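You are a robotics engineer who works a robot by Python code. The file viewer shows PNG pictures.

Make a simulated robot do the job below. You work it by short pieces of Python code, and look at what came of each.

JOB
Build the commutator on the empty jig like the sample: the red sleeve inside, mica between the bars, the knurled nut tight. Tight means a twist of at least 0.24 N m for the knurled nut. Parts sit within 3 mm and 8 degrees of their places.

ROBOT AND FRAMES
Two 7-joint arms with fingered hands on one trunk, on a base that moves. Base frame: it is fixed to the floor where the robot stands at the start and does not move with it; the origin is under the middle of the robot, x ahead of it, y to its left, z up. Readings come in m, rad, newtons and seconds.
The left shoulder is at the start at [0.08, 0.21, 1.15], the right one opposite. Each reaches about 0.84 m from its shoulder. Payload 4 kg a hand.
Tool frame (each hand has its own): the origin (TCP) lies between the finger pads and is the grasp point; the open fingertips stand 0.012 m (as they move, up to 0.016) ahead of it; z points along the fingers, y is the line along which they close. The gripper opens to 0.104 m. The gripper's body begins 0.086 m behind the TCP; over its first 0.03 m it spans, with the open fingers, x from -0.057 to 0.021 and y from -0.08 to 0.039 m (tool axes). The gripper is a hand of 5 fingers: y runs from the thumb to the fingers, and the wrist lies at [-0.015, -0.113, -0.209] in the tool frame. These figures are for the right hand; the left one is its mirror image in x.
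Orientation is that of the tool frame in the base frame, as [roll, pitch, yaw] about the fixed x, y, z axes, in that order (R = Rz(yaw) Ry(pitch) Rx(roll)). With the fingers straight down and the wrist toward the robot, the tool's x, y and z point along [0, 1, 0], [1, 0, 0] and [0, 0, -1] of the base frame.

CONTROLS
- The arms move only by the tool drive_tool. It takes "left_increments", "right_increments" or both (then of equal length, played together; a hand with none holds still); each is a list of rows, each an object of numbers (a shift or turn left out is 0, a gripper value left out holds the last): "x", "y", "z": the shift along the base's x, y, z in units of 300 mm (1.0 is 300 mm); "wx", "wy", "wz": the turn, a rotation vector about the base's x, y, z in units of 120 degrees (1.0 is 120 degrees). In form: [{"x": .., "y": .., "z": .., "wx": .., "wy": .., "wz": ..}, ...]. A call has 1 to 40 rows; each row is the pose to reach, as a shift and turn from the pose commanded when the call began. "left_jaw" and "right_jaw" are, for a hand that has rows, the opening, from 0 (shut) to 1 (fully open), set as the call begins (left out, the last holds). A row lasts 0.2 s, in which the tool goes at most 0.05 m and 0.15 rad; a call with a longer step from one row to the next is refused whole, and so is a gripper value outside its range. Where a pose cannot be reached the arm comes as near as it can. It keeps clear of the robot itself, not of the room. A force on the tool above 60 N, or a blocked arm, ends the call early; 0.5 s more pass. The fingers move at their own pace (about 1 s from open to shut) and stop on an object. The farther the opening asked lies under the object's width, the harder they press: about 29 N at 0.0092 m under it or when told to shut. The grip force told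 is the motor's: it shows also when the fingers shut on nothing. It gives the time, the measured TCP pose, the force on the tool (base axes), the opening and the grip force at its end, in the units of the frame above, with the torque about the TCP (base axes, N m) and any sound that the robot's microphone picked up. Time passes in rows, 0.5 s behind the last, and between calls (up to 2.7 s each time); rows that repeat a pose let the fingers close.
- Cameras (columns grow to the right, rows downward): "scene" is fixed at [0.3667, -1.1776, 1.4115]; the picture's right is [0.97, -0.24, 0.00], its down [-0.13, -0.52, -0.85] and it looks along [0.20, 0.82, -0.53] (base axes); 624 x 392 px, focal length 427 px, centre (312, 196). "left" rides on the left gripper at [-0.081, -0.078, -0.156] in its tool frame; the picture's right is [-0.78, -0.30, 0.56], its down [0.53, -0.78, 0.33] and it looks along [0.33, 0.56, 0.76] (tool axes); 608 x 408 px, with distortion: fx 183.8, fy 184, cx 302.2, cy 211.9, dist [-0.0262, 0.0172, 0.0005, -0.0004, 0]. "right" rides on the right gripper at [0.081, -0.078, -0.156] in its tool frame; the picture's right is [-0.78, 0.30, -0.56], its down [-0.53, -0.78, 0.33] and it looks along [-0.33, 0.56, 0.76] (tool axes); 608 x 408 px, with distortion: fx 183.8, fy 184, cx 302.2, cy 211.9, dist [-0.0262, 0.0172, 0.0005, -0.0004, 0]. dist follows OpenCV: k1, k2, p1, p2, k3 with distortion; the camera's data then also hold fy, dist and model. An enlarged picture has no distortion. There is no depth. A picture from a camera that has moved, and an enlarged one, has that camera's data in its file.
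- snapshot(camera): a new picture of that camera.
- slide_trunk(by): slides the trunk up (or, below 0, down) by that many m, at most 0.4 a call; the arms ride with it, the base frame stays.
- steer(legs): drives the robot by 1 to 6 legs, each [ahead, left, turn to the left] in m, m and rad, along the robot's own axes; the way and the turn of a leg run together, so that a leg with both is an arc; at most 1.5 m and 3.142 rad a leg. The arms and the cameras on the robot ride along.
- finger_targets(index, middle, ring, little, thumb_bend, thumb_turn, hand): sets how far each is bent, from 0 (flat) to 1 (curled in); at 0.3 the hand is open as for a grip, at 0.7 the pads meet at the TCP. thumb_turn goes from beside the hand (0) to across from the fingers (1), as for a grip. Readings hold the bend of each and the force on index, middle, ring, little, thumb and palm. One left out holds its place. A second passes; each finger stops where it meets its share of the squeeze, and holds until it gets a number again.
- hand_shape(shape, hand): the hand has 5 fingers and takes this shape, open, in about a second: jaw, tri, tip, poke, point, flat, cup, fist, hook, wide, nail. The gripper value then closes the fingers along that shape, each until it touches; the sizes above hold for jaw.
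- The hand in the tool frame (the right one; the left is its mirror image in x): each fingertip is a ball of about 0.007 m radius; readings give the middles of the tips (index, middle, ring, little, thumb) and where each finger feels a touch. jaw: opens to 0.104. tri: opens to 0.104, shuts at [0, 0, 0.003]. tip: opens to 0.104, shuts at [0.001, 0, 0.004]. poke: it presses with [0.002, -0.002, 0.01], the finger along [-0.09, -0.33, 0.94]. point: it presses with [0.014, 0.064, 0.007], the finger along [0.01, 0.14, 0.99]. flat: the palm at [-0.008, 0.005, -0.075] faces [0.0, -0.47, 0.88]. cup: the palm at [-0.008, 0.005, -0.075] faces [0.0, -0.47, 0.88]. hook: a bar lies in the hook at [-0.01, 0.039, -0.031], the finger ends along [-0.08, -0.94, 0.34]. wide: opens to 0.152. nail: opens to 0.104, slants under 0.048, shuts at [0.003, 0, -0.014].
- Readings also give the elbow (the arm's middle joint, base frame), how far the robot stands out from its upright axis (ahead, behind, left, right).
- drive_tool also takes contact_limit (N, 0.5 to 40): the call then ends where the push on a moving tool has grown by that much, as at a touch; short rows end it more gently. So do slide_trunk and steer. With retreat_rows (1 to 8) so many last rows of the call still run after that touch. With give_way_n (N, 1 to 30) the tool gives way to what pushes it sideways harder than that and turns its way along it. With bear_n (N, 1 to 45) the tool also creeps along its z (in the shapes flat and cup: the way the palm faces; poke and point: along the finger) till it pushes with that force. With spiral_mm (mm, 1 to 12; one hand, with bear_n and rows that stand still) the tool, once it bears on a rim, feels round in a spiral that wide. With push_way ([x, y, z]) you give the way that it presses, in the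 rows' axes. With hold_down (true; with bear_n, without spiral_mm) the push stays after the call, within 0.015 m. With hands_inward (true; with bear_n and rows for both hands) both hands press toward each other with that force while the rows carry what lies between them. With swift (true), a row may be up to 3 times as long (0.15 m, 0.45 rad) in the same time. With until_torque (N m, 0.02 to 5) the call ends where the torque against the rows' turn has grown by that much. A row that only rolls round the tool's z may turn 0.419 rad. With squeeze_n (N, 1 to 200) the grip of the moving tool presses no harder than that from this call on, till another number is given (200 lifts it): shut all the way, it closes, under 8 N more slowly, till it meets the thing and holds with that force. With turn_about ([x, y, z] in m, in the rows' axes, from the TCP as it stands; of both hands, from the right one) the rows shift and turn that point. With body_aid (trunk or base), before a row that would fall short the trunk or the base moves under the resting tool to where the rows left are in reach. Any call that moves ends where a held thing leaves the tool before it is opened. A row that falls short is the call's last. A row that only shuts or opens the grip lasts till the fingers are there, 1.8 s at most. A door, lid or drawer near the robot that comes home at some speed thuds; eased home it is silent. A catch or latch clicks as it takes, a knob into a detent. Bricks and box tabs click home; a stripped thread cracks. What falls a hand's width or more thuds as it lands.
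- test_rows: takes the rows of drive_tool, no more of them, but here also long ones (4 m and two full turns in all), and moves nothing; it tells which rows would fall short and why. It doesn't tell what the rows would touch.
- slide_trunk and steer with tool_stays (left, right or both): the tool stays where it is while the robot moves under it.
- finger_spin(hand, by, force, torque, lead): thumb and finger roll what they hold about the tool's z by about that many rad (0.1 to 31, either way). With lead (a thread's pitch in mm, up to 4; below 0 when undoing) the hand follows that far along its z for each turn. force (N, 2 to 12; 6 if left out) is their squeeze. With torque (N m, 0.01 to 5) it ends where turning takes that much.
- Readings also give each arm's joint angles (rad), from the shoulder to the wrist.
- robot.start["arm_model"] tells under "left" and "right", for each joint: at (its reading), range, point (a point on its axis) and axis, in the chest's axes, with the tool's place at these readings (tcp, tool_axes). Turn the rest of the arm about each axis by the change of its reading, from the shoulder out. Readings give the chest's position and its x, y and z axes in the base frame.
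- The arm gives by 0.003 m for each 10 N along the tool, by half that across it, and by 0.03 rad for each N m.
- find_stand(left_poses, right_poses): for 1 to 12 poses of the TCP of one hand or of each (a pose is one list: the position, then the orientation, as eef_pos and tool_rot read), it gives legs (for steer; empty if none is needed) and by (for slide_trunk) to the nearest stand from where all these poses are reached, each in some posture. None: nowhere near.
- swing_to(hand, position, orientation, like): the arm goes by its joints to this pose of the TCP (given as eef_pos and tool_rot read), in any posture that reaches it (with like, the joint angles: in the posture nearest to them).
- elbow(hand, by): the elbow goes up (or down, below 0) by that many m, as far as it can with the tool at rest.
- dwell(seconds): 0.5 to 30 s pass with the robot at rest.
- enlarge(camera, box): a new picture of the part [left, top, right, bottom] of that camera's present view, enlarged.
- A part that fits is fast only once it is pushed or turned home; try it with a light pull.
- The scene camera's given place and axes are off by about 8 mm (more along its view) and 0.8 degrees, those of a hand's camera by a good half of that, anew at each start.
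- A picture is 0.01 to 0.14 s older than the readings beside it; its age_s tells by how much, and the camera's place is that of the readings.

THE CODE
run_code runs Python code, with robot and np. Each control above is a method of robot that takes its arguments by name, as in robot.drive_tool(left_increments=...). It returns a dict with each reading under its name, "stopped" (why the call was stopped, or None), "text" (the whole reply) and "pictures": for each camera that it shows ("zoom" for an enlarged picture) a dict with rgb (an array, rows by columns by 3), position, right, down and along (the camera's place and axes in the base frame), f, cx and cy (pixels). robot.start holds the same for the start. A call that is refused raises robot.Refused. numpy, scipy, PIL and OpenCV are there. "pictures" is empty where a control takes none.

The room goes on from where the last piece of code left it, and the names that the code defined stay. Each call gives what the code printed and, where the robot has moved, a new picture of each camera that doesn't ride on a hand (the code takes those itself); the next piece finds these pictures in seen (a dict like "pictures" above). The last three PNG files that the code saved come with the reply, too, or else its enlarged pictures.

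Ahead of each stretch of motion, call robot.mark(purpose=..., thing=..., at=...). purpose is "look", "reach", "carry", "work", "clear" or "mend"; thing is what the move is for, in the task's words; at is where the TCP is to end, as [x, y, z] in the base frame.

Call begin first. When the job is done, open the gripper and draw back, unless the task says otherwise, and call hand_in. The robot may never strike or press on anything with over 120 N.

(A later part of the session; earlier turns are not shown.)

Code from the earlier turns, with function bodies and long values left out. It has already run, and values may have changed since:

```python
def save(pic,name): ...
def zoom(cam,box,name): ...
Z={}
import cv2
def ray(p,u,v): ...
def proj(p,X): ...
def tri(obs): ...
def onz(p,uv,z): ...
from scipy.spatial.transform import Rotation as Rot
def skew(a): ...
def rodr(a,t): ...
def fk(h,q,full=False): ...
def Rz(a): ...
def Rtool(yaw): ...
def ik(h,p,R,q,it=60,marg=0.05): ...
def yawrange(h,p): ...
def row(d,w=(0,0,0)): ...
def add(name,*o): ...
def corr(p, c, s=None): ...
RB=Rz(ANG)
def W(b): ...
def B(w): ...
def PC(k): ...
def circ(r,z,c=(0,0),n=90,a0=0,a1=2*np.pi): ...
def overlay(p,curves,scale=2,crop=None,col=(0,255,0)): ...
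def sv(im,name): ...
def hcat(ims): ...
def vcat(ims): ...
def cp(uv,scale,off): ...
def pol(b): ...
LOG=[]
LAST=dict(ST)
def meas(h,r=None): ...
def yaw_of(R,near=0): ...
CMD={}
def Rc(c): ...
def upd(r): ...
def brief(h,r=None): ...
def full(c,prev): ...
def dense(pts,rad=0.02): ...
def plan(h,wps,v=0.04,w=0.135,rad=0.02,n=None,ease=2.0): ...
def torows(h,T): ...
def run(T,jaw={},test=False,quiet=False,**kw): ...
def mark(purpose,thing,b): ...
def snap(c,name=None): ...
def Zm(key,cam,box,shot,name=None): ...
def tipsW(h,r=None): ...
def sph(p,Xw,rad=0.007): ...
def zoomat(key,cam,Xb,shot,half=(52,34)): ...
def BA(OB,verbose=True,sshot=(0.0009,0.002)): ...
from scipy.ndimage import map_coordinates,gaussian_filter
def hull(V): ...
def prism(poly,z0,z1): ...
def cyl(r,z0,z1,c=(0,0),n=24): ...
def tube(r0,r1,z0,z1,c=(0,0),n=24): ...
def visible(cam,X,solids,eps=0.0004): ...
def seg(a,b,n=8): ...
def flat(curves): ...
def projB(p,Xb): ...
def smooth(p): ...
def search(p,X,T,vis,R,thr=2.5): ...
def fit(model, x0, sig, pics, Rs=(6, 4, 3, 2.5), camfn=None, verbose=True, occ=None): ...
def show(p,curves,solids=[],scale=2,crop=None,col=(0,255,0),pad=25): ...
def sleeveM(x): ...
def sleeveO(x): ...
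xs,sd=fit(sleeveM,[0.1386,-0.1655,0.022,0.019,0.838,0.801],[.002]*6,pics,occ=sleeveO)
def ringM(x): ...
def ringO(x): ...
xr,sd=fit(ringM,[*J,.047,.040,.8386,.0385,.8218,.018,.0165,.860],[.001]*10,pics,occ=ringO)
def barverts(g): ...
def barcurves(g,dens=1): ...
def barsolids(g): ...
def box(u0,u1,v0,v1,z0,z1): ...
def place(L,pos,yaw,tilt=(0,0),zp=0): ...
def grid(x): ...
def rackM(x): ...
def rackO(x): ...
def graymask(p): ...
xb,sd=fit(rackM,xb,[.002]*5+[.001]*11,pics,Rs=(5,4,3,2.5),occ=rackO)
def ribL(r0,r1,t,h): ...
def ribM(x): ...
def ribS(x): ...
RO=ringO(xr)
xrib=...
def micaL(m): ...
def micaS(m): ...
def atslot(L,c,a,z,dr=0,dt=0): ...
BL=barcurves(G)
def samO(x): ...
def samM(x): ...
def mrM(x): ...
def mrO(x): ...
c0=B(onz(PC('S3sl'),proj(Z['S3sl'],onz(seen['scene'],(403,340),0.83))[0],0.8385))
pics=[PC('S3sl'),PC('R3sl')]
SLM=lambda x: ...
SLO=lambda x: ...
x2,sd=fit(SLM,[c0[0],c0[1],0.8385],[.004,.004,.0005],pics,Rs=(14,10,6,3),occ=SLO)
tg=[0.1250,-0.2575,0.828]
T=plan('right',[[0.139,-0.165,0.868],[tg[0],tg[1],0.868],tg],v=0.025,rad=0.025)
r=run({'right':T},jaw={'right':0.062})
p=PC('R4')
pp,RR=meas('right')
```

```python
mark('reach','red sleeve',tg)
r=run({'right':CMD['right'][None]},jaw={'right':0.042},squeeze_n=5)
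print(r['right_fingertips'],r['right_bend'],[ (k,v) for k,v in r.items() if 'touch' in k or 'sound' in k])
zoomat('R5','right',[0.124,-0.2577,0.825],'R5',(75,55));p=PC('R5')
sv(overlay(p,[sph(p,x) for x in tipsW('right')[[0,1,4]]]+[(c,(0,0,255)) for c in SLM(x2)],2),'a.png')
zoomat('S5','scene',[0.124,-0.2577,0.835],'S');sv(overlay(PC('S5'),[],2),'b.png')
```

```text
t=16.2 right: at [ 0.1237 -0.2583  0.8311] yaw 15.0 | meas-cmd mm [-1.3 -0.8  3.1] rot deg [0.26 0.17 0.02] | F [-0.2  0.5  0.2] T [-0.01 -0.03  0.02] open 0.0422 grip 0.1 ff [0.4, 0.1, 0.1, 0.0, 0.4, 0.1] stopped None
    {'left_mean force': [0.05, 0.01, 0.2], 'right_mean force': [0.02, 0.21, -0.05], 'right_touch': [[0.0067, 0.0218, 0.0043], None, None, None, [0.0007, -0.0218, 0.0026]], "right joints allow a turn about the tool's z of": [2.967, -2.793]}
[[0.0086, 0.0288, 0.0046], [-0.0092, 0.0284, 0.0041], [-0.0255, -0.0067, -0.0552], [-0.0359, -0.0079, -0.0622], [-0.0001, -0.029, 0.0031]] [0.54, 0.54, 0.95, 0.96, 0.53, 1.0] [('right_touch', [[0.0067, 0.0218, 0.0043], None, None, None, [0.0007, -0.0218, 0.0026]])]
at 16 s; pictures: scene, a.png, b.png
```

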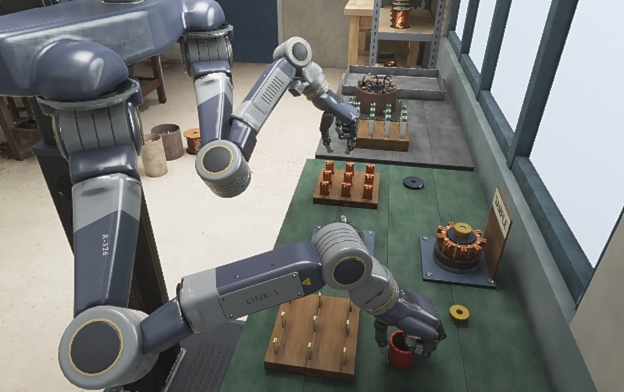

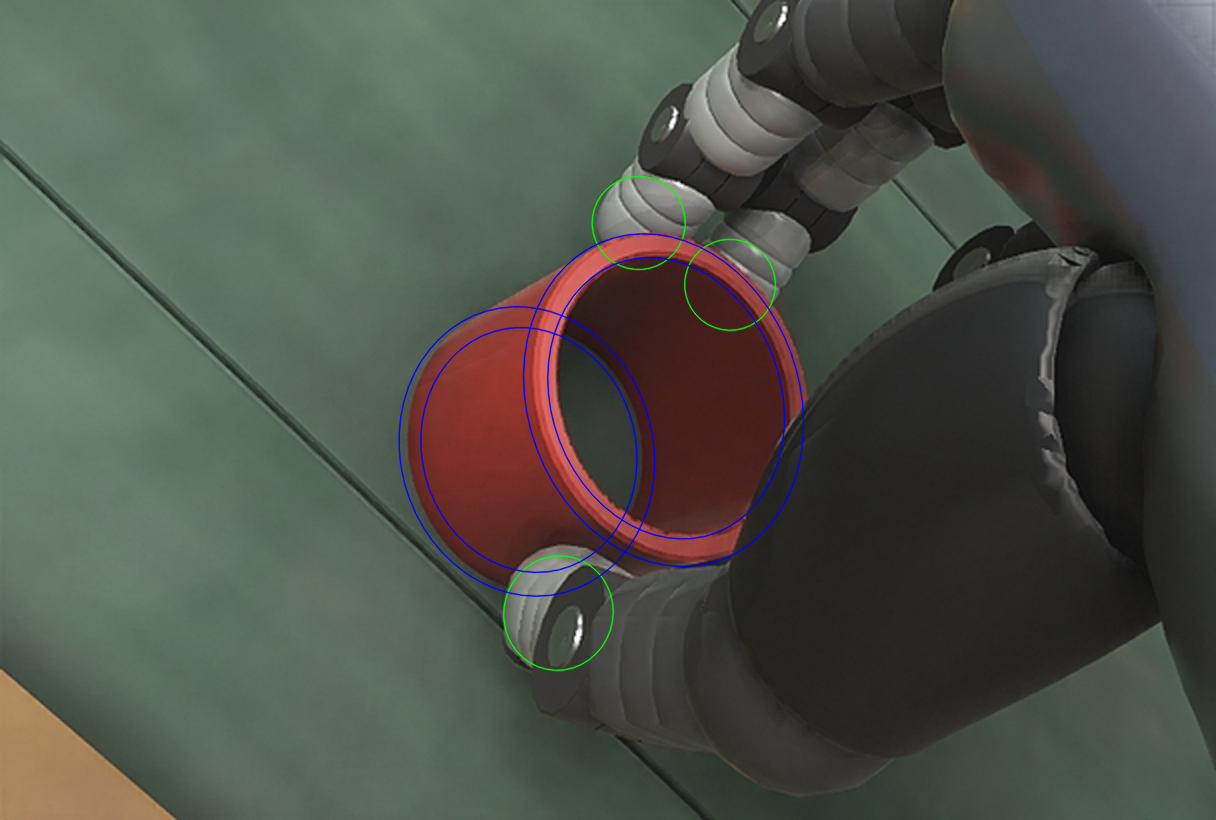

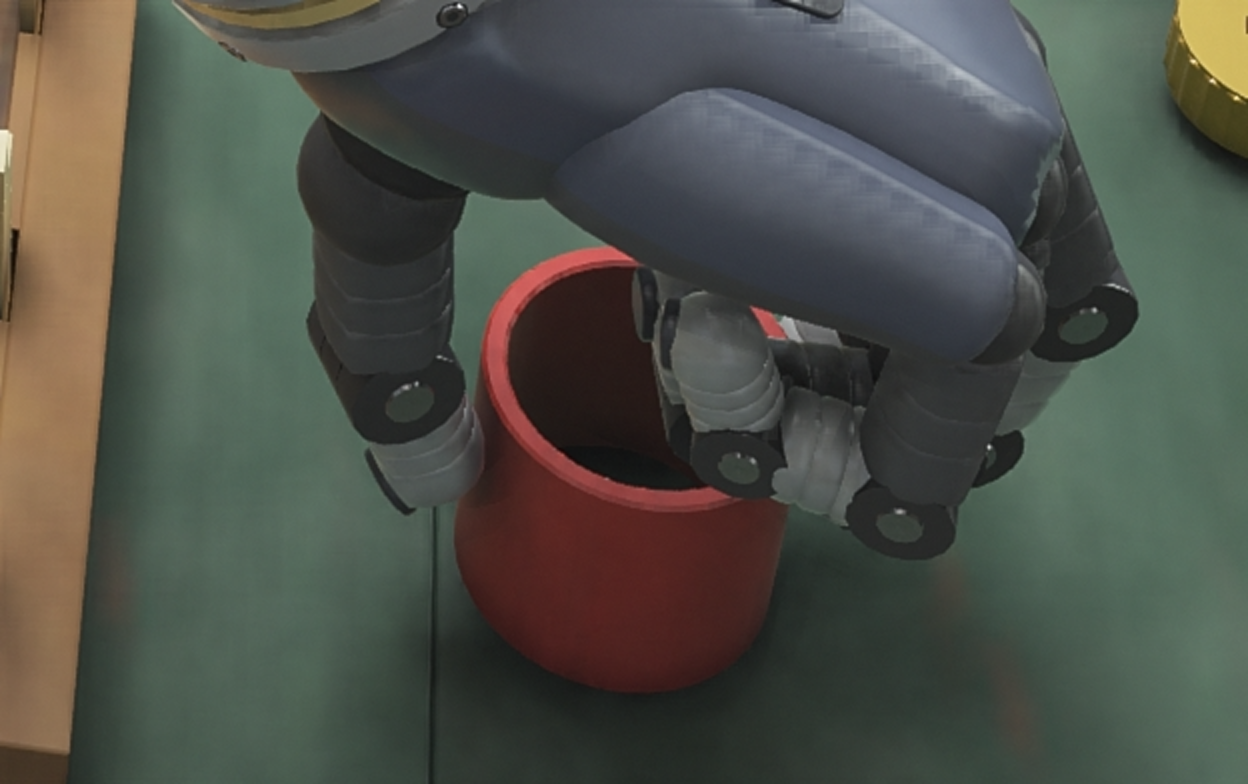

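```python
r=run({'right':CMD['right'][None]},jaw={'right':0.0385},squeeze_n=4)
print(r['right_fingertips'],r['right_bend'],[ (k,v) for k,v in r.items() if 'touch' in k or 'sound' in k])
zoomat('R6','right',[0.124,-0.2577,0.825],'R6',(75,55));p=PC('R6')
sv(overlay(p,[sph(p,x) for x in tipsW('right')[[0,1,4]]]+[(c,(0,0,255)) for c in SLM(x2)],2),'a.png')
```

```text
t=16.9 right: at [ 0.1237 -0.2582  0.831 ] yaw 15.0 | meas-cmd mm [-1.3 -0.7  3. ] rot deg [0.26 0.29 0.02] | F [0.3 0.8 0.5] T [ 0.03 -0.01 -0.02] open 0.0404 grip 3.1 ff [2.2, 1.0, 0.1, 0.0, 3.2, 0.0] stopped None
    {'left_mean force': [-0.35, -0.03, 0.1], 'right_mean force': [-0.53, 0.21, -0.08], 'right_touch': [[0.0064, 0.0216, 0.004], [-0.0071, 0.0215, 0.0033], None, None, [0.0006, -0.0217, 0.003]], "right joints allow a turn about the tool's z of": [2.967, -2.793]}
[[0.0084, 0.0274, 0.0034], [-0.0087, 0.0271, 0.0035], [-0.0242, -0.0074, -0.0594], [-0.0359, -0.0084, -0.0651], [0.0002, -0.0277, 0.0031]] [0.54, 0.55, 0.97, 0.98, 0.53, 1.0] [('right_touch', [[0.0064, 0.0216, 0.004], [-0.0071, 0.0215, 0.0033], None, None, [0.0006, -0.0217, 0.003]])]
at 17 s; pictures: scene, a.png
```

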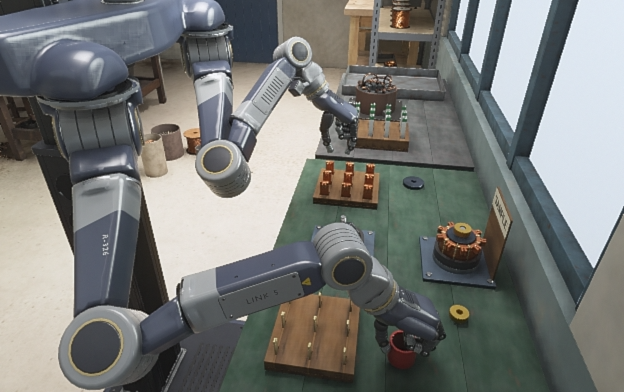

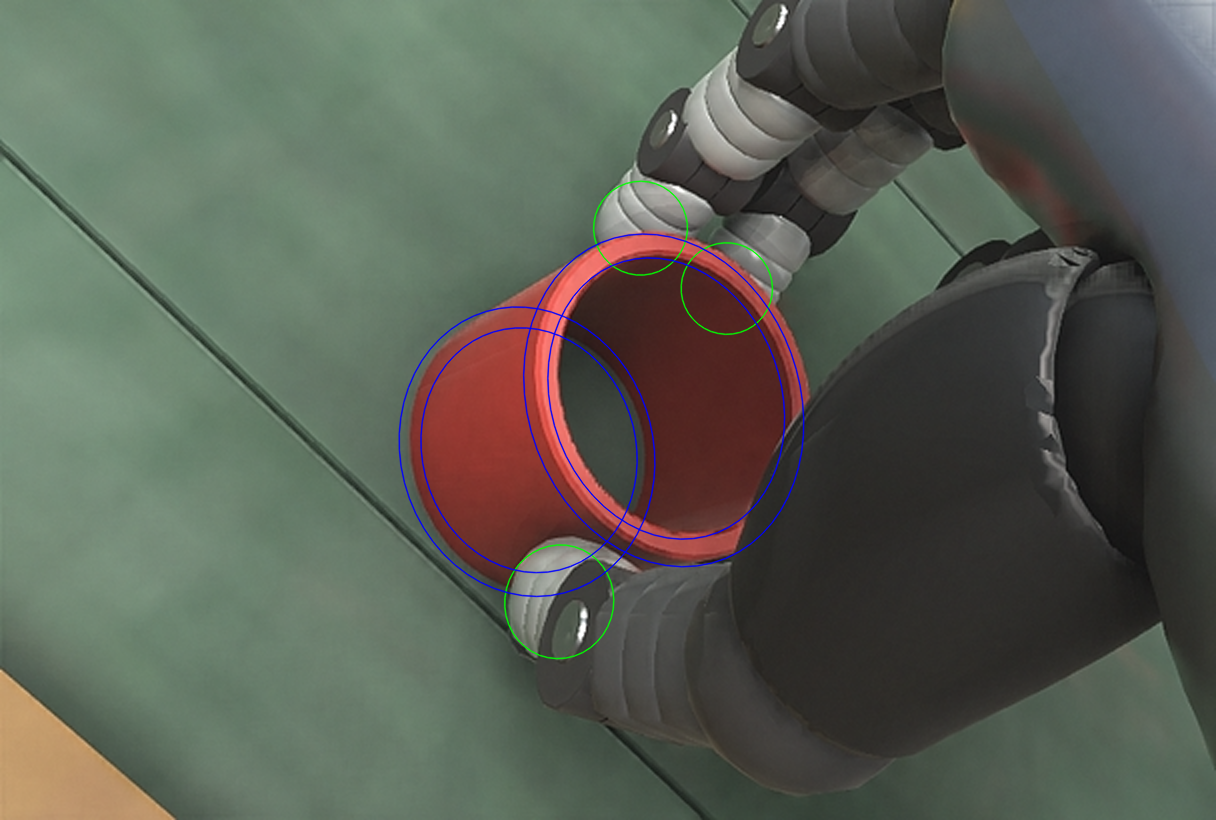

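```python
J=xr[:2].copy();ZF=0.8215
tg2=[J[0]+0.001,J[1]+0.0005,0.895]
mark('carry','red sleeve',[tg2[0],tg2[1],0.852])
T=plan('right',[[0.125,-0.2575,0.93],[tg2[0],tg2[1],0.93],tg2],v=0.03,rad=[0.05,0.018])
r=run({'right':T})
print(r['right_fingertips'],r.get('right_touch'))
zoomat('R7','right',[0,0,0.85],'R7',(100,75));p=PC('R7');sv(overlay(p,ringM(xr),2),'a.png')
zoomat('L7','left',[0,0,0.85],'L7',(90,65));sv(overlay(PC('L7'),ringM(xr),2),'b.png')
zoomat('S7','scene',[0,0,0.86],'S');sv(overlay(PC('S7'),ringM(xr),2),'c.png')
```

```text
t=20.4 right: at [0.0011 0.0037 0.8975] yaw 14.9 | meas-cmd mm [-0.   1.9  2.5] rot deg [0.26 0.17 0.13] | F [ 0.3 -0.6  0. ] T [0.02 0.01 0.01] open 0.0402 grip 4.3 ff [2.1, 1.1, 0.0, 0.1, 3.0, 0.0] stopped None
    {'right_touch': [[0.0069, 0.0225, 0.004], [-0.0073, 0.0207, 0.0043], None, None, [0.0011, -0.0228, 0.0031]], "right joints allow a turn about the tool's z of": [1.92, -3.84]}
[[0.0079, 0.0273, 0.0037], [-0.0089, 0.0277, 0.0045], [-0.0245, -0.0059, -0.0614], [-0.0368, -0.0058, -0.0685], [0.0002, -0.0277, 0.0031]] [[0.0069, 0.0225, 0.004], [-0.0073, 0.0207, 0.0043], None, None, [0.0011, -0.0228, 0.0031]]
at 20 s; pictures: scene, a.png, b.png, c.png
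```

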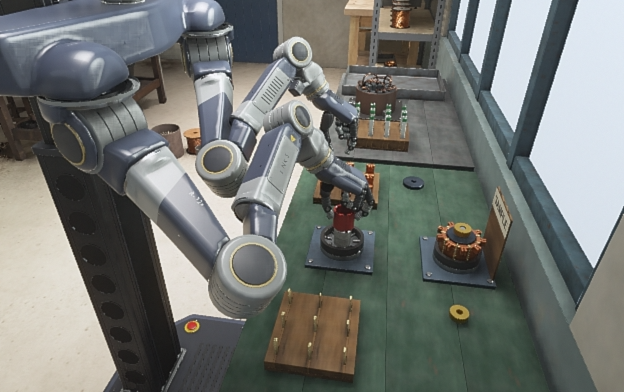

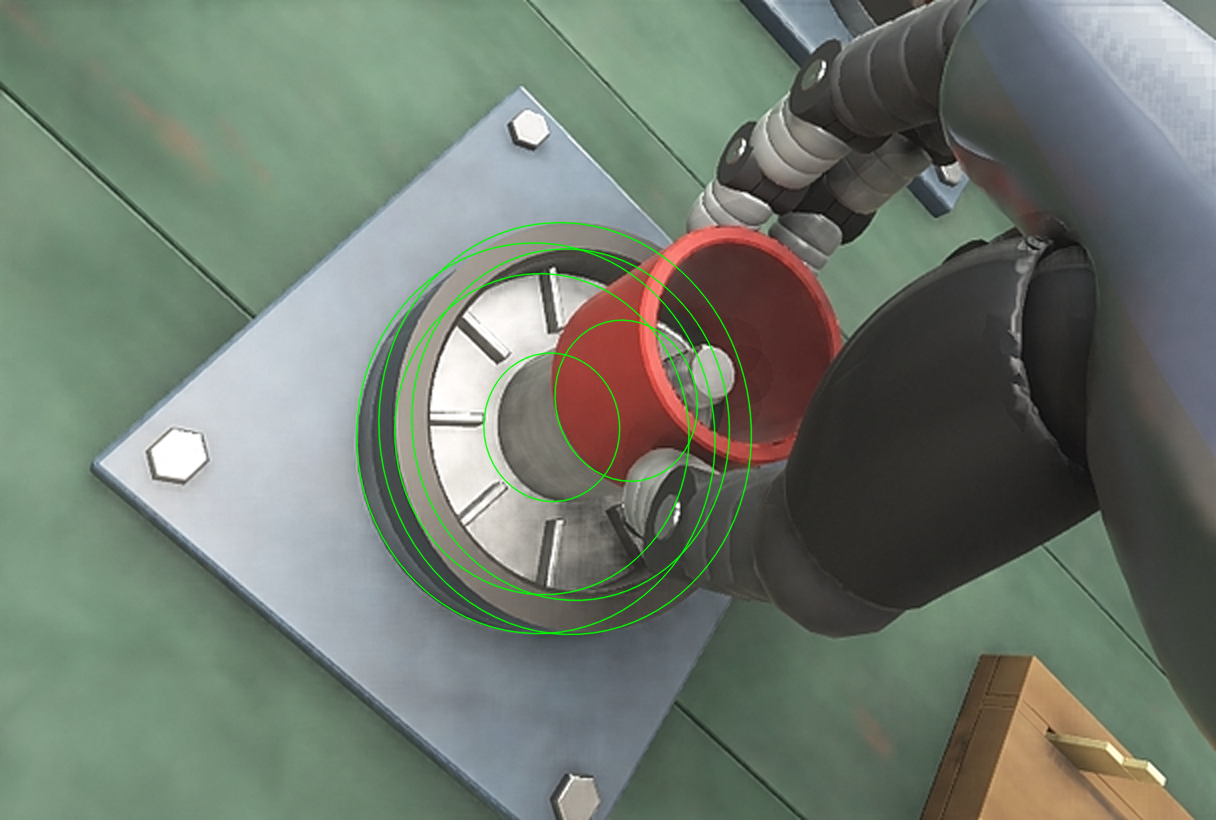

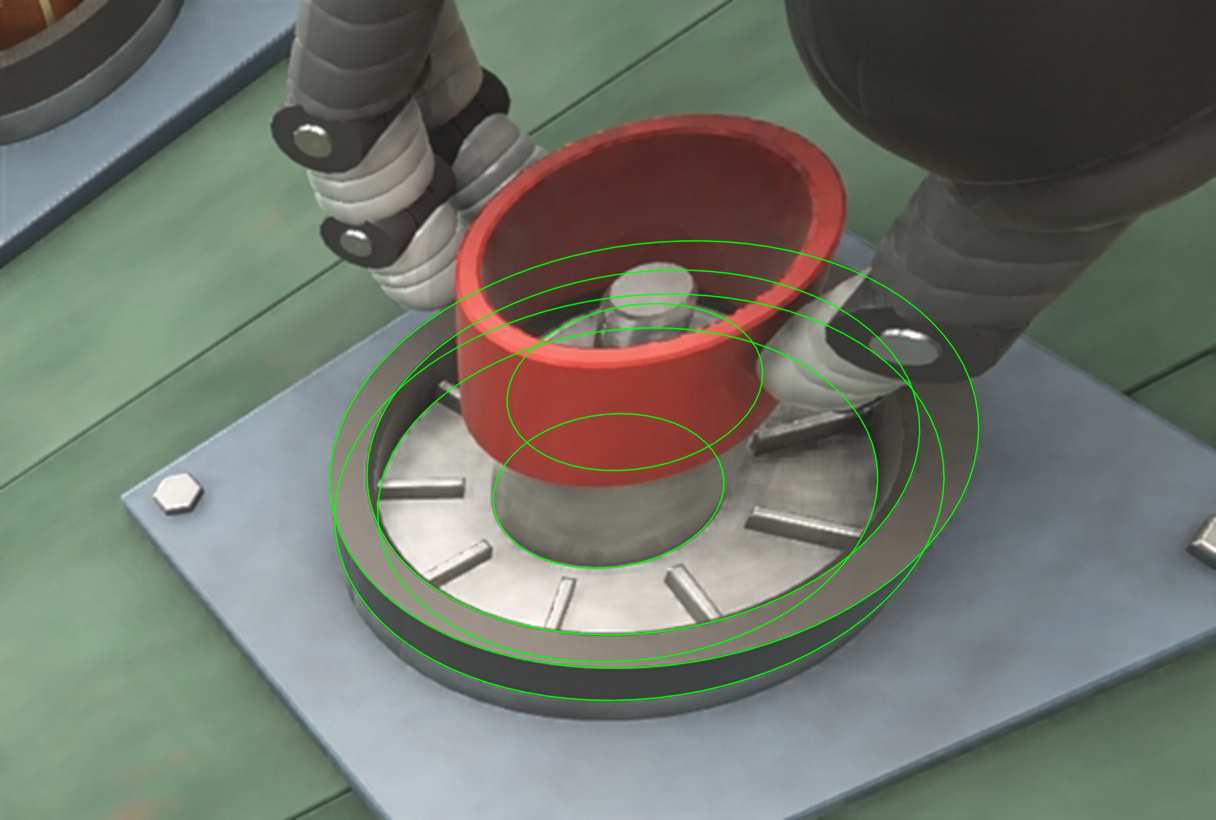

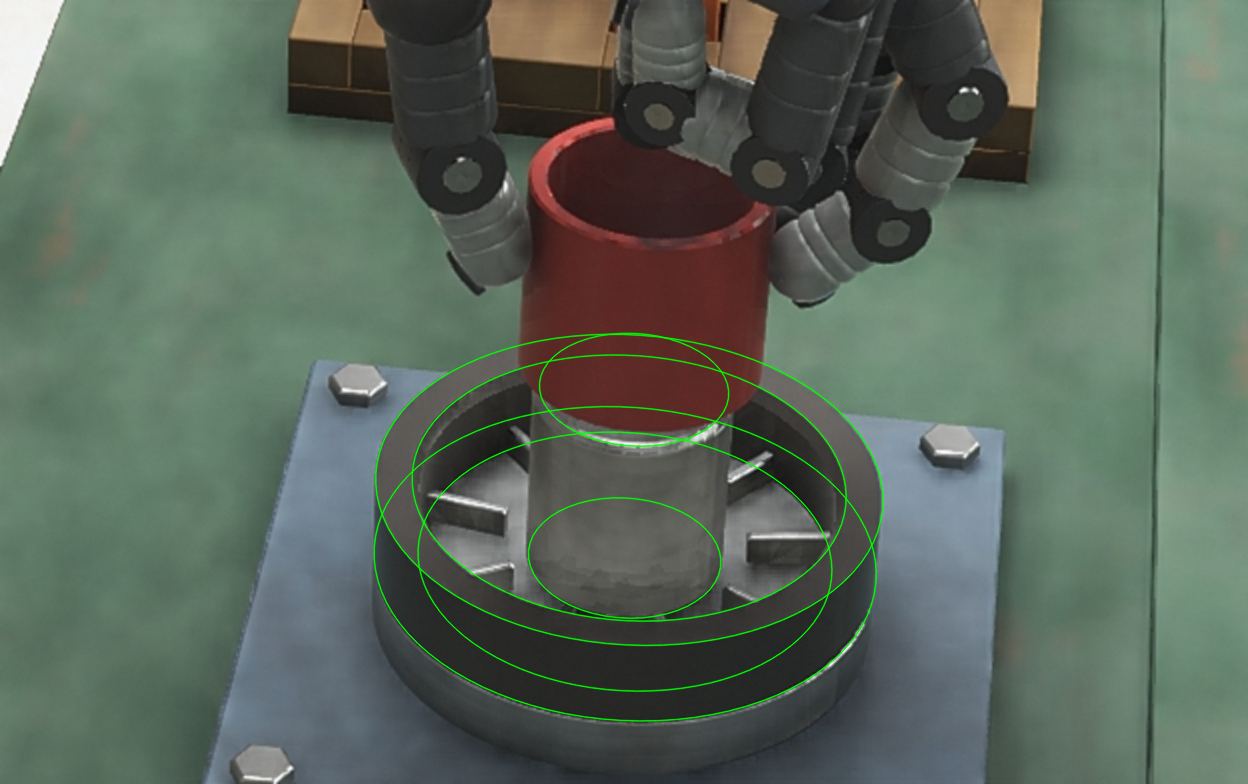

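```python
def plateM(x):
    a,z,rb,zb,ph=x;c=[(-a,-a),(a,-a),(a,a),(-a,a)];cs=[seg([*(J+c[i]),z],[*(J+c[(i+1)%4]),z],30) for i in range(4)]
    for su in(-1,1):
        for s2 in(-1,1):
            hx=[[J[0]+su*.059+rb*np.cos(ph+k*np.pi/3),J[1]+s2*.059+rb*np.sin(ph+k*np.pi/3),zb] for k in range(7)]
            cs+=[seg(hx[k],hx[k+1],3) for k in range(6)]
    return cs
ks=['jig','Ljig','L1jig','L2jig','Rjig'];pics=[PC(k) for k in ks]
xp,sd=fit(plateM,[.0695,.8085,.005,.8117,0],[.001,.001,.001,.001,.1],pics,occ=lambda x:RO);print(xp)
ico=np.array([v/np.linalg.norm(v) for v in [np.array([i,j,k],float) for i in(-1,0,1) for j in(-1,0,1) for k in(-1,0,1) if (i,j,k)!=(0,0,0)]])
def caps(*sp): return np.vstack([np.array(s[:3])+s[3]*ico for s in sp])
def handsolids(h,r=None,pose=None):
    r=r or LAST;p,R=pose or meas(h,r);m=1 if h=='right' else -1
    ft=np.array(r[h+'_fingertips'])*[m,1,1];sh=r[h+'_shape'];V=[]
    t=ft[4];V+=[caps((*t,.0095),(t[0],t[1]-.006,t[2]-.016,.0115)),caps((t[0],t[1]-.006,t[2]-.016,.0115),(t[0],t[1]*.6-.02,-.045,.013)),caps((t[0],t[1]*.6-.02,-.045,.014),(0.002,-.032+t[1]*.2,-.078,.021))]
    for i in range(4):
        t=ft[i]
        if t[2]>-0.02:
            d=(t[0],t[1]+.011,t[2]-.011,.0095);q=(t[0],t[1]*.7+.026,-.032,.0105)
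            V+=[caps((*t,.0085),d),caps(d,q),caps(q,(t[0]+.003,.028,-.075,.012))]
        else:V+=[caps((*t,.009),(t[0],t[1]+.006,t[2]+.02,.01),(t[0],.028,t[2]+.018,.011),(t[0],.025,-.075,.011))]
    V+=[caps((.01,.028,-.078,.014),(-.045,.024,-.08,.014),(-.015,-.075,-.17,.045),(0.008,-.035,-.1,.02)),caps((-.015,-.075,-.17,.045),(-.015,-.155,-.265,.055))]
    return [hull(B((v*[m,1,1])@R.T+p)) for v in V]
JC=plateM(xp)+ringM(xr)[:4]+ringM(xr)[5:]+ribM(xrib)
JO=RO+ribS(xrib)
def shift(p,x,piv):
    Rr=Rot.from_rotvec(x[3:6]).as_matrix();q=dict(p);pv=W(np.array(piv,float))
    q.update(position=pv+Rr@(p['position']-pv)+RB@x[:3],right=Rr@p['right'],down=Rr@p['down'],along=Rr@p['along']);return q
def regist(p,curves,solids,sig=(0.002,0.004),Rs=(12,8,5,3,2.5),piv=(0,0,0.84),verbose=True):
    x,sd=fit(lambda x:curves,np.zeros(6),np.repeat(sig,3),[p],Rs=Rs,camfn=lambda x,i:shift(p,x,piv),occ=lambda x:solids,verbose=verbose)
    if verbose:print('  reg mm',(x[:3]*1000).round(2),'deg',np.degrees(x[3:]).round(2),'sd',(sd[:3]*1000).round(2))
    q=shift(p,x,piv);q['reg']=x;return q
def rigid(L,x,zp=0):
    R=Rot.from_rotvec([x[3],x[4],0]).as_matrix();return [(c-[0,0,zp])@R.T+np.array(x[:3])+[0,0,zp] for c in L]
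SLc=sleeveM([0,0,xs[2],xs[3],0.0387,0]);a_=circ(xs[3]*1.008,0,(0,0),25);b_=circ(xs[2],0,(0,0),25)
SLs=[prism([a_[i],a_[i+1],b_[i+1],b_[i]],0,0.0387) for i in range(24)]
HS=handsolids('right');x0=[J[0],J[1],0.867,0,0]
so=JO+HS+[hull(c) for c in rigid(SLs,x0)]
pics=[regist(PC(k),JC,so) for k in('R7','L7','S7')]
x7,sd=fit(lambda x:rigid(SLc,x),x0,[.003,.003,.003,.05,.05],pics,Rs=(10,6,3,2.5),occ=lambda x:JO+HS+[hull(c) for c in rigid(SLs,x)]);print(x7,sd,(x7[:2]-J)*1000,np.degrees(x7[3:]))
so=JO+HS+[hull(c) for c in rigid(SLs,x7)]
sv(vcat([hcat([show(p,JC+rigid(SLc,x7),so,1.5) for p in pics[:2]]),show(pics[2],JC+rigid(SLc,x7),so,1.5)]),'a.png')
```

```text
fit [(172, 0.38), (192, 0.51), (180, 0.51), (192, 0.26), (182, 0.25)]
[0.0697 0.8081 0.0054 0.8123 0.0049]
  fit [(500, 0.26)]
  reg mm [-1.93  2.13 -1.01] deg [-0.02 -0.01 -0.01] sd [0.09 0.08 0.24]
  fit [(479, 0.27)]
  reg mm [ 0.17 -0.27 -0.68] deg [ 0.05 -0.01 -0.03] sd [0.09 0.1  0.25]
  fit [(473, 0.47)]
  reg mm [ 0.11 -0.27  0.35] deg [0.05 0.08 0.12] sd [0.08 0.68 0.54]
  fit [(102, 0.64), (101, 0.74), (96, 0.69)]
[0.0008 0.0041 0.866  0.0421 0.0039] [0.0001 0.0001 0.0001 0.0041 0.0035] [0.6662 2.7349] [2.4137 0.2244]
at 20 s; pictures: a.png
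```

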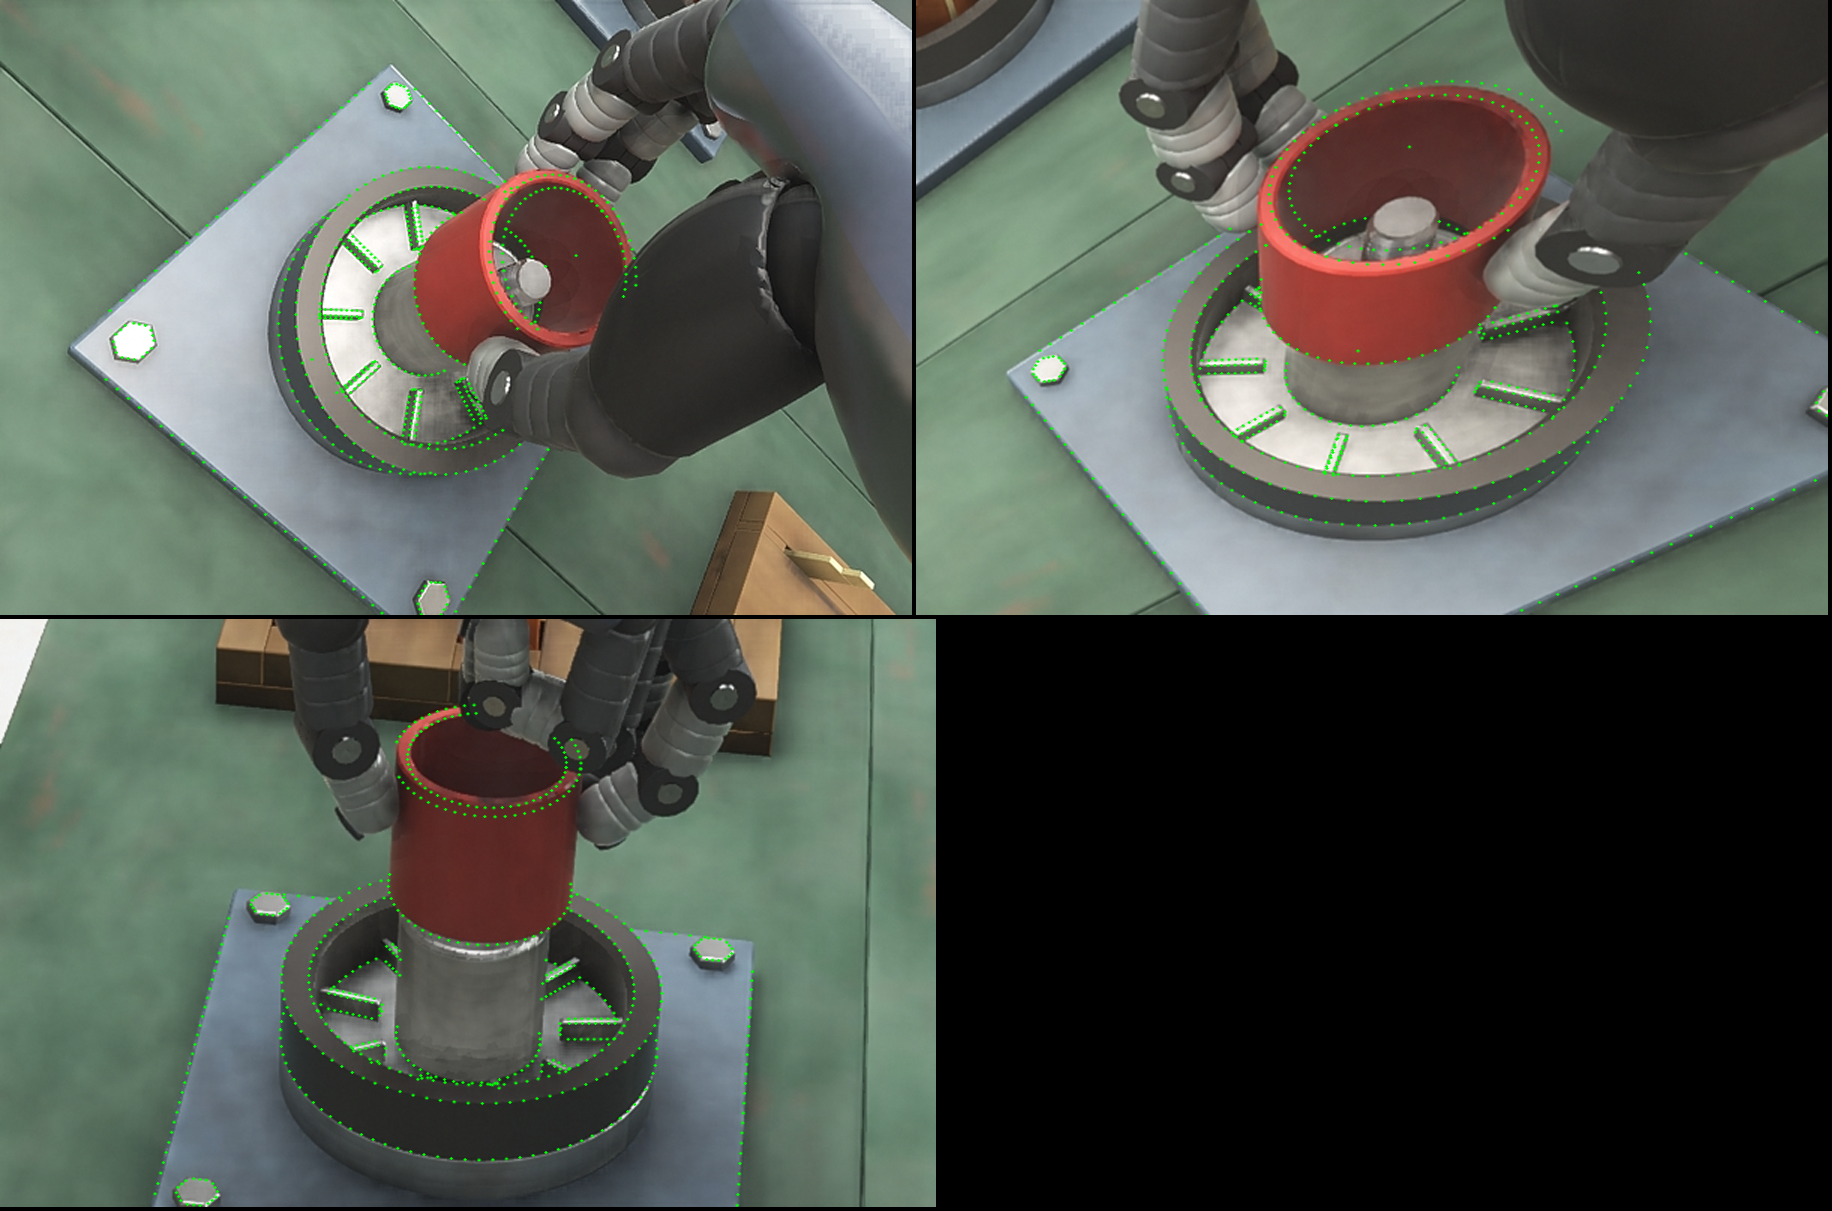

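```python
def score(curves,solids,pics):
    X,T=flat(curves);tot=0;n=0
    for p in pics:
        vis=visible(B(p['position']),X,solids);idx,q,nn,w=search(p,X,T,vis,2.5)
        d=np.abs(((projB(p,X[idx])-q)*nn).sum(1));tot+=(w*np.exp(-0.5*(d/0.8)**2)).sum();n+=vis.sum()
    return tot/max(n,1)
def coarse(model,x0,steps,pics,solids,sg=1.5,iters=3):
    # coordinate search on blurred oriented edge strength
    GI=[]
    for p in pics:
        im=smooth(p);gx=np.stack([cv2.Sobel(im[...,c],cv2.CV_32F,1,0,ksize=3)/8 for c in range(3)],-1);gy=np.stack([cv2.Sobel(im[...,c],cv2.CV_32F,0,1,ksize=3)/8 for c in range(3)],-1)
        a,b,c=(gx*gx).sum(-1),(gx*gy).sum(-1),(gy*gy).sum(-1);m=a+c;nm=1/(m+36)
        GI.append([gaussian_filter(v*nm,sg) for v in(a-c,2*b)])
    X,T=flat(model(np.array(x0)));info=[]
    for p in pics:
        vis=visible(B(p['position']),X,solids);uv=projB(p,X);t=projB(p,X+1e-4*T)-uv;an=np.arctan2(t[:,0],-t[:,1]);info.append((vis,np.cos(2*an)[vis],np.sin(2*an)[vis]))
    Jx=[(np.vstack(model(np.array(x0)+1e-4*e))-X)/1e-4 for e in np.eye(len(x0))]
    import itertools
    D=np.array(list(itertools.product(*steps)));sc=np.zeros(len(D))
    for p,(g1,g2),(vis,c2,s2) in zip(pics,GI,info):
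        uv=projB(p,X[vis]);Ju=np.stack([(projB(p,X[vis]+1e-4*j[vis])-uv)/1e-4 for j in Jx])
        for a in range(0,len(D),2000):
            U=np.round(uv+np.einsum('dk,knc->dnc',D[a:a+2000],Ju)).astype(int);u=np.clip(U[...,0],0,g1.shape[1]-1);v=np.clip(U[...,1],0,g1.shape[0]-1)
            sc[a:a+2000]+=(g1[v,u]*c2+g2[v,u]*s2).sum(1)
    return np.array(x0)+D[sc.argmax()]
def rg(a,s): return np.arange(-round(a/s),round(a/s)+1)*s
x0=[J[0],J[1]+0.002,0.867,0,0]
xc=coarse(lambda x:rigid(SLc,x),x0,[rg(.004,.0005),rg(.004,.0005),rg(.003,.0005),rg(.04,.02),rg(.04,.02)],pics,JO+HS+[hull(c) for c in rigid(SLs,x0)]);print(xc)
x7,sd=fit(lambda x:rigid(SLc,x),xc,[.001,.001,.001,.02,.02],pics,Rs=(4,3,2.5),occ=lambda x:JO+HS+[hull(c) for c in rigid(SLs,x)]);print(x7,sd,(x7[:2]-J)*1000,np.degrees(x7[3:]))
so=JO+HS+[hull(c) for c in rigid(SLs,x7)]
sv(hcat([show(p,rigid(SLc,x7),so,2.5,'auto') for p in pics]),'a.png')
```

```text
[ 0.0006  0.0034  0.8655 -0.04    0.02  ]
  fit [(130, 0.25), (154, 0.24), (116, 0.26)]
[ 0.0009  0.0034  0.8655 -0.038   0.0108] [0.0001 0.0001 0.0001 0.0028 0.0026] [0.7346 2.0629] [-2.1792  0.6192]
at 20 s; pictures: a.png
```

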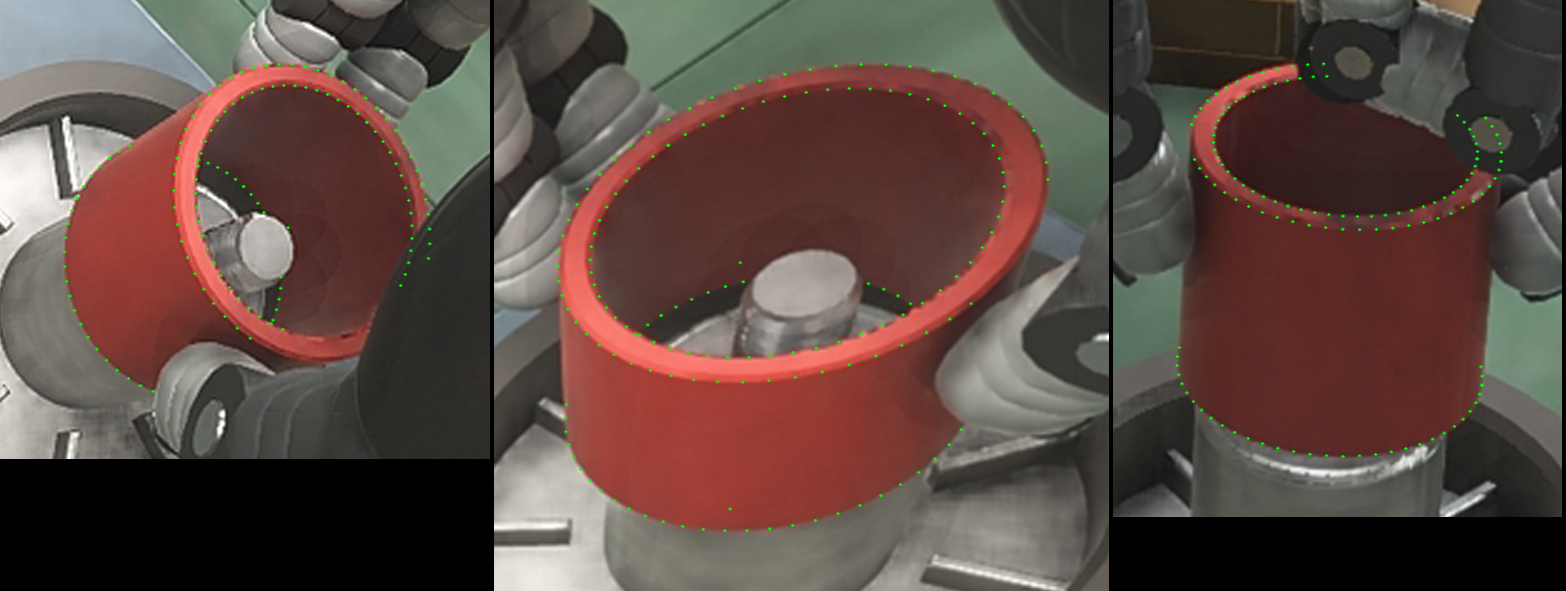

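```python
c=CMD['right'].copy()
T=plan('right',[[c[0]-0.0007,c[1]-0.0021,c[2]-0.002],[c[0]-0.0007,c[1]-0.0021,c[2]-0.008],[c[0]-0.001,c[1]-0.003,c[2]-0.0445]],v=0.005,rad=0.001,ease=2)
mark('carry','red sleeve',T[-1])
r=run({'right':T},contact_limit=4)
print(r['right_fingertips'],r.get('right_touch'))
zoomat('R8','right',[0,0,0.84],'R8',(100,75));zoomat('L8','left',[0,0,0.84],'L8',(90,65));zoomat('S8','scene',[0,0,0.86],'S')
HS=handsolids('right');x0=[J[0],J[1],ZF,0,0]
so=JO+HS+[hull(c) for c in rigid(SLs,x0)]
pics=[regist(PC(k),JC,so) for k in('R8','L8','S8')]
xc=coarse(lambda x:rigid(SLc,x),x0,[rg(.002,.0005),rg(.002,.0005),np.arange(-.002,.012,.0005),rg(.02,.02),rg(.02,.02)],pics,so)
x8,sd=fit(lambda x:rigid(SLc,x),xc,[.001,.001,.001,.02,.02],pics,Rs=(4,3,2.5),occ=lambda x:JO+HS+[hull(c) for c in rigid(SLs,x)]);print(x8,(x8[:2]-J)*1000,np.degrees(x8[3:]))
sv(hcat([show(p,rigid(SLc,x8),so,2.5,'auto',pad=50) for p in pics]),'a.png')
```

```text
t=23.5 right: at [-0.001  -0.0007  0.853 ] yaw 14.9 | meas-cmd mm [-1.1  0.4  2.5] rot deg [0.21 0.17 0.13] | F [2.2 2.6 1. ] T [ 0.   -0.05 -0.02] open 0.0403 grip 3.9 ff [3.1, 1.8, 0.0, 0.0, 2.3, 0.0] stopped None
    {'right_touch': [[0.0063, 0.0228, 0.0047], [-0.0067, 0.0221, 0.0043], None, None, [0.0009, -0.0212, 0.0023]], "right joints allow a turn about the tool's z of": [1.92, -3.84]}
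[[0.0093, 0.0271, 0.0042], [-0.0089, 0.0277, 0.0045], [-0.0245, -0.0059, -0.0614], [-0.0368, -0.0058, -0.0685], [-0.0004, -0.0277, 0.0018]] [[0.0063, 0.0228, 0.0047], [-0.0067, 0.0221, 0.0043], None, None, [0.0009, -0.0212, 0.0023]]
  fit [(373, 0.25)]
  reg mm [-1.11  0.75 -1.35] deg [-0.12 -0.07  0.05] sd [0.1  0.07 0.22]
  fit [(364, 0.27)]
  reg mm [ 0.1  -0.31 -0.57] deg [-0.03  0.04  0.02] sd [0.12 0.11 0.32]
  fit [(356, 0.27)]
  reg mm [ 0.07 -0.31  0.4 ] deg [0.07 0.13 0.13] sd [0.08 0.71 0.58]
  fit [(105, 0.25), (134, 0.28), (97, 0.37)]
[-0.0004  0.0009  0.8218  0.0037  0.0084] [-0.4725 -0.4661] [0.2127 0.4812]
at 23 s; pictures: scene, a.png
```

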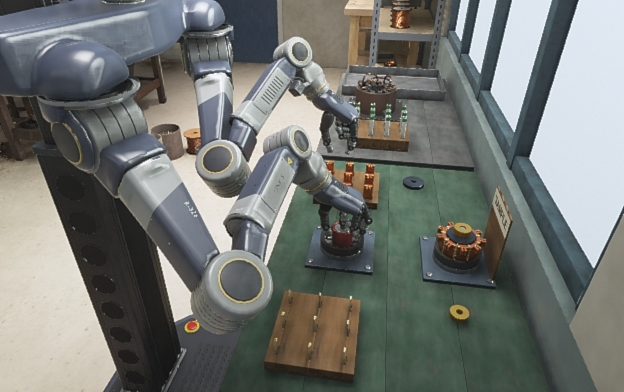

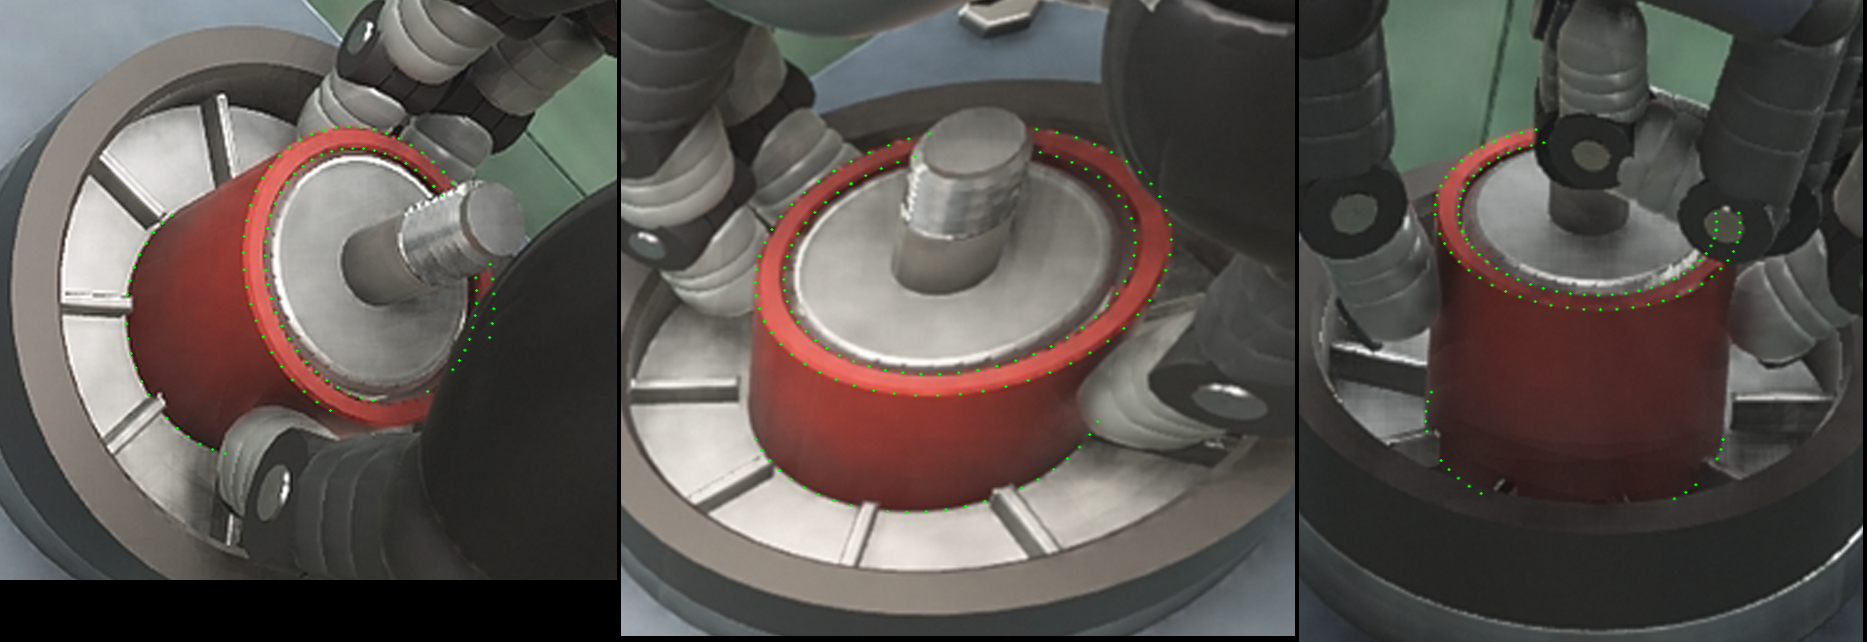

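```python
c=CMD['right'].copy();c[:2]+=[0.0013,0.0012]
r=run({'right':c[None]})
BARS={(i,j):np.array([xb[0]+i*xb[2],xb[1]+j*xb[3],xb[4]]) for i in(-1,0,1) for j in(-1,0,1)}
b=BARS[1,-1];hov=[b[0],b[1]-0.0143+0.001,0.872,0]
WAITR=[-0.076,-0.298,0.925,np.radians(30)]
TR=plan('right',[[c[0],c[1],0.925],WAITR],v=0.035,rad=0.02)
TR=np.vstack([c[None],TR])
TL=plan('left',[[hov[0],hov[1],0.90,0],hov],v=0.02,rad=0.025,n=len(TR))
print(run({'left':TL,'right':TR},test=True))
mark('clear','red sleeve',WAITR)
r=run({'right':TR},jaw={'right':0.052})
mark('reach','bar',hov)
r=run({'left':plan('left',[[hov[0],hov[1],0.90,0],hov],v=0.025,rad=0.025)},jaw={'left':0.020})
print(r['left_fingertips'])
zoomat('L9','left',[hov[0],hov[1],0.86],'L9',(60,45));p=PC('L9')
sv(overlay(p,[sph(p,x) for x in tipsW('left')[[0,4]]]+[(c[None],(0,0,255)) for c in np.vstack(place(BL,b,-np.pi/2))[::3]],2),'a.png')
zoomat('S9','scene',[hov[0],hov[1],0.86],'S');p=PC('S9')
sv(overlay(p,[sph(p,x) for x in tipsW('left')[[0,4]]],2),'b.png')
save(snap('right'),'c.png')
```

```text
t=23.9 right: at [-0.0007 -0.0001  0.8533] yaw 15.0 | meas-cmd mm [-2.1 -0.1  2.8] rot deg [0.26 0.17 0.02] | F [ 1.  -0.1  0.4] T [ 0.04 -0.02  0.01] open 0.0403 grip 4.1 ff [2.3, 1.3, 0.0, 0.0, 3.4, 0.0] stopped None
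    {'right_touch': [[0.0064, 0.0216, 0.004], [-0.0078, 0.0215, 0.0045], None, None, [0.0018, -0.0218, 0.0015]], "right joints allow a turn about the tool's z of": [1.92, -3.84]}
['every row is in reach']
t=28.2 right: at [-0.0782 -0.2972  0.9265] yaw 30.1 | meas-cmd mm [-2.2  0.8  1.5] rot deg [-0.03  0.06 -0.05] | F [ 0.4 -0.6  0.2] T [ 0.   -0.01  0.01] open 0.0516 grip 0.1 ff [0.1, 0.1, 0.0, 0.0, 0.1, 0.0] stopped None
    {"right joints allow a turn about the tool's z of": [1.222, -3.316]}
t=29.8 left: at [0.0431 0.1855 0.8706] yaw 0.1 | meas-cmd mm [-2.1  2.2 -1.4] rot deg [ 0.21  0.11 -0.14] | F [0.4 0.3 0.7] T [ 0.01  0.03 -0.04] open 0.0194 grip 0.0 ff [0.1, 0.0, 0.1, 0.0, 0.1, 0.0] stopped None
    {"left joints allow a turn about the tool's z of": [0.873, -3.491]}
[[0.0008, 0.0153, 0.0038], [0.0094, -0.0042, -0.0471], [0.0249, -0.0072, -0.0552], [0.0363, -0.0082, -0.0618], [0.0001, -0.0186, 0.0029]]
at 30 s; pictures: scene, a.png, b.png, c.png
```

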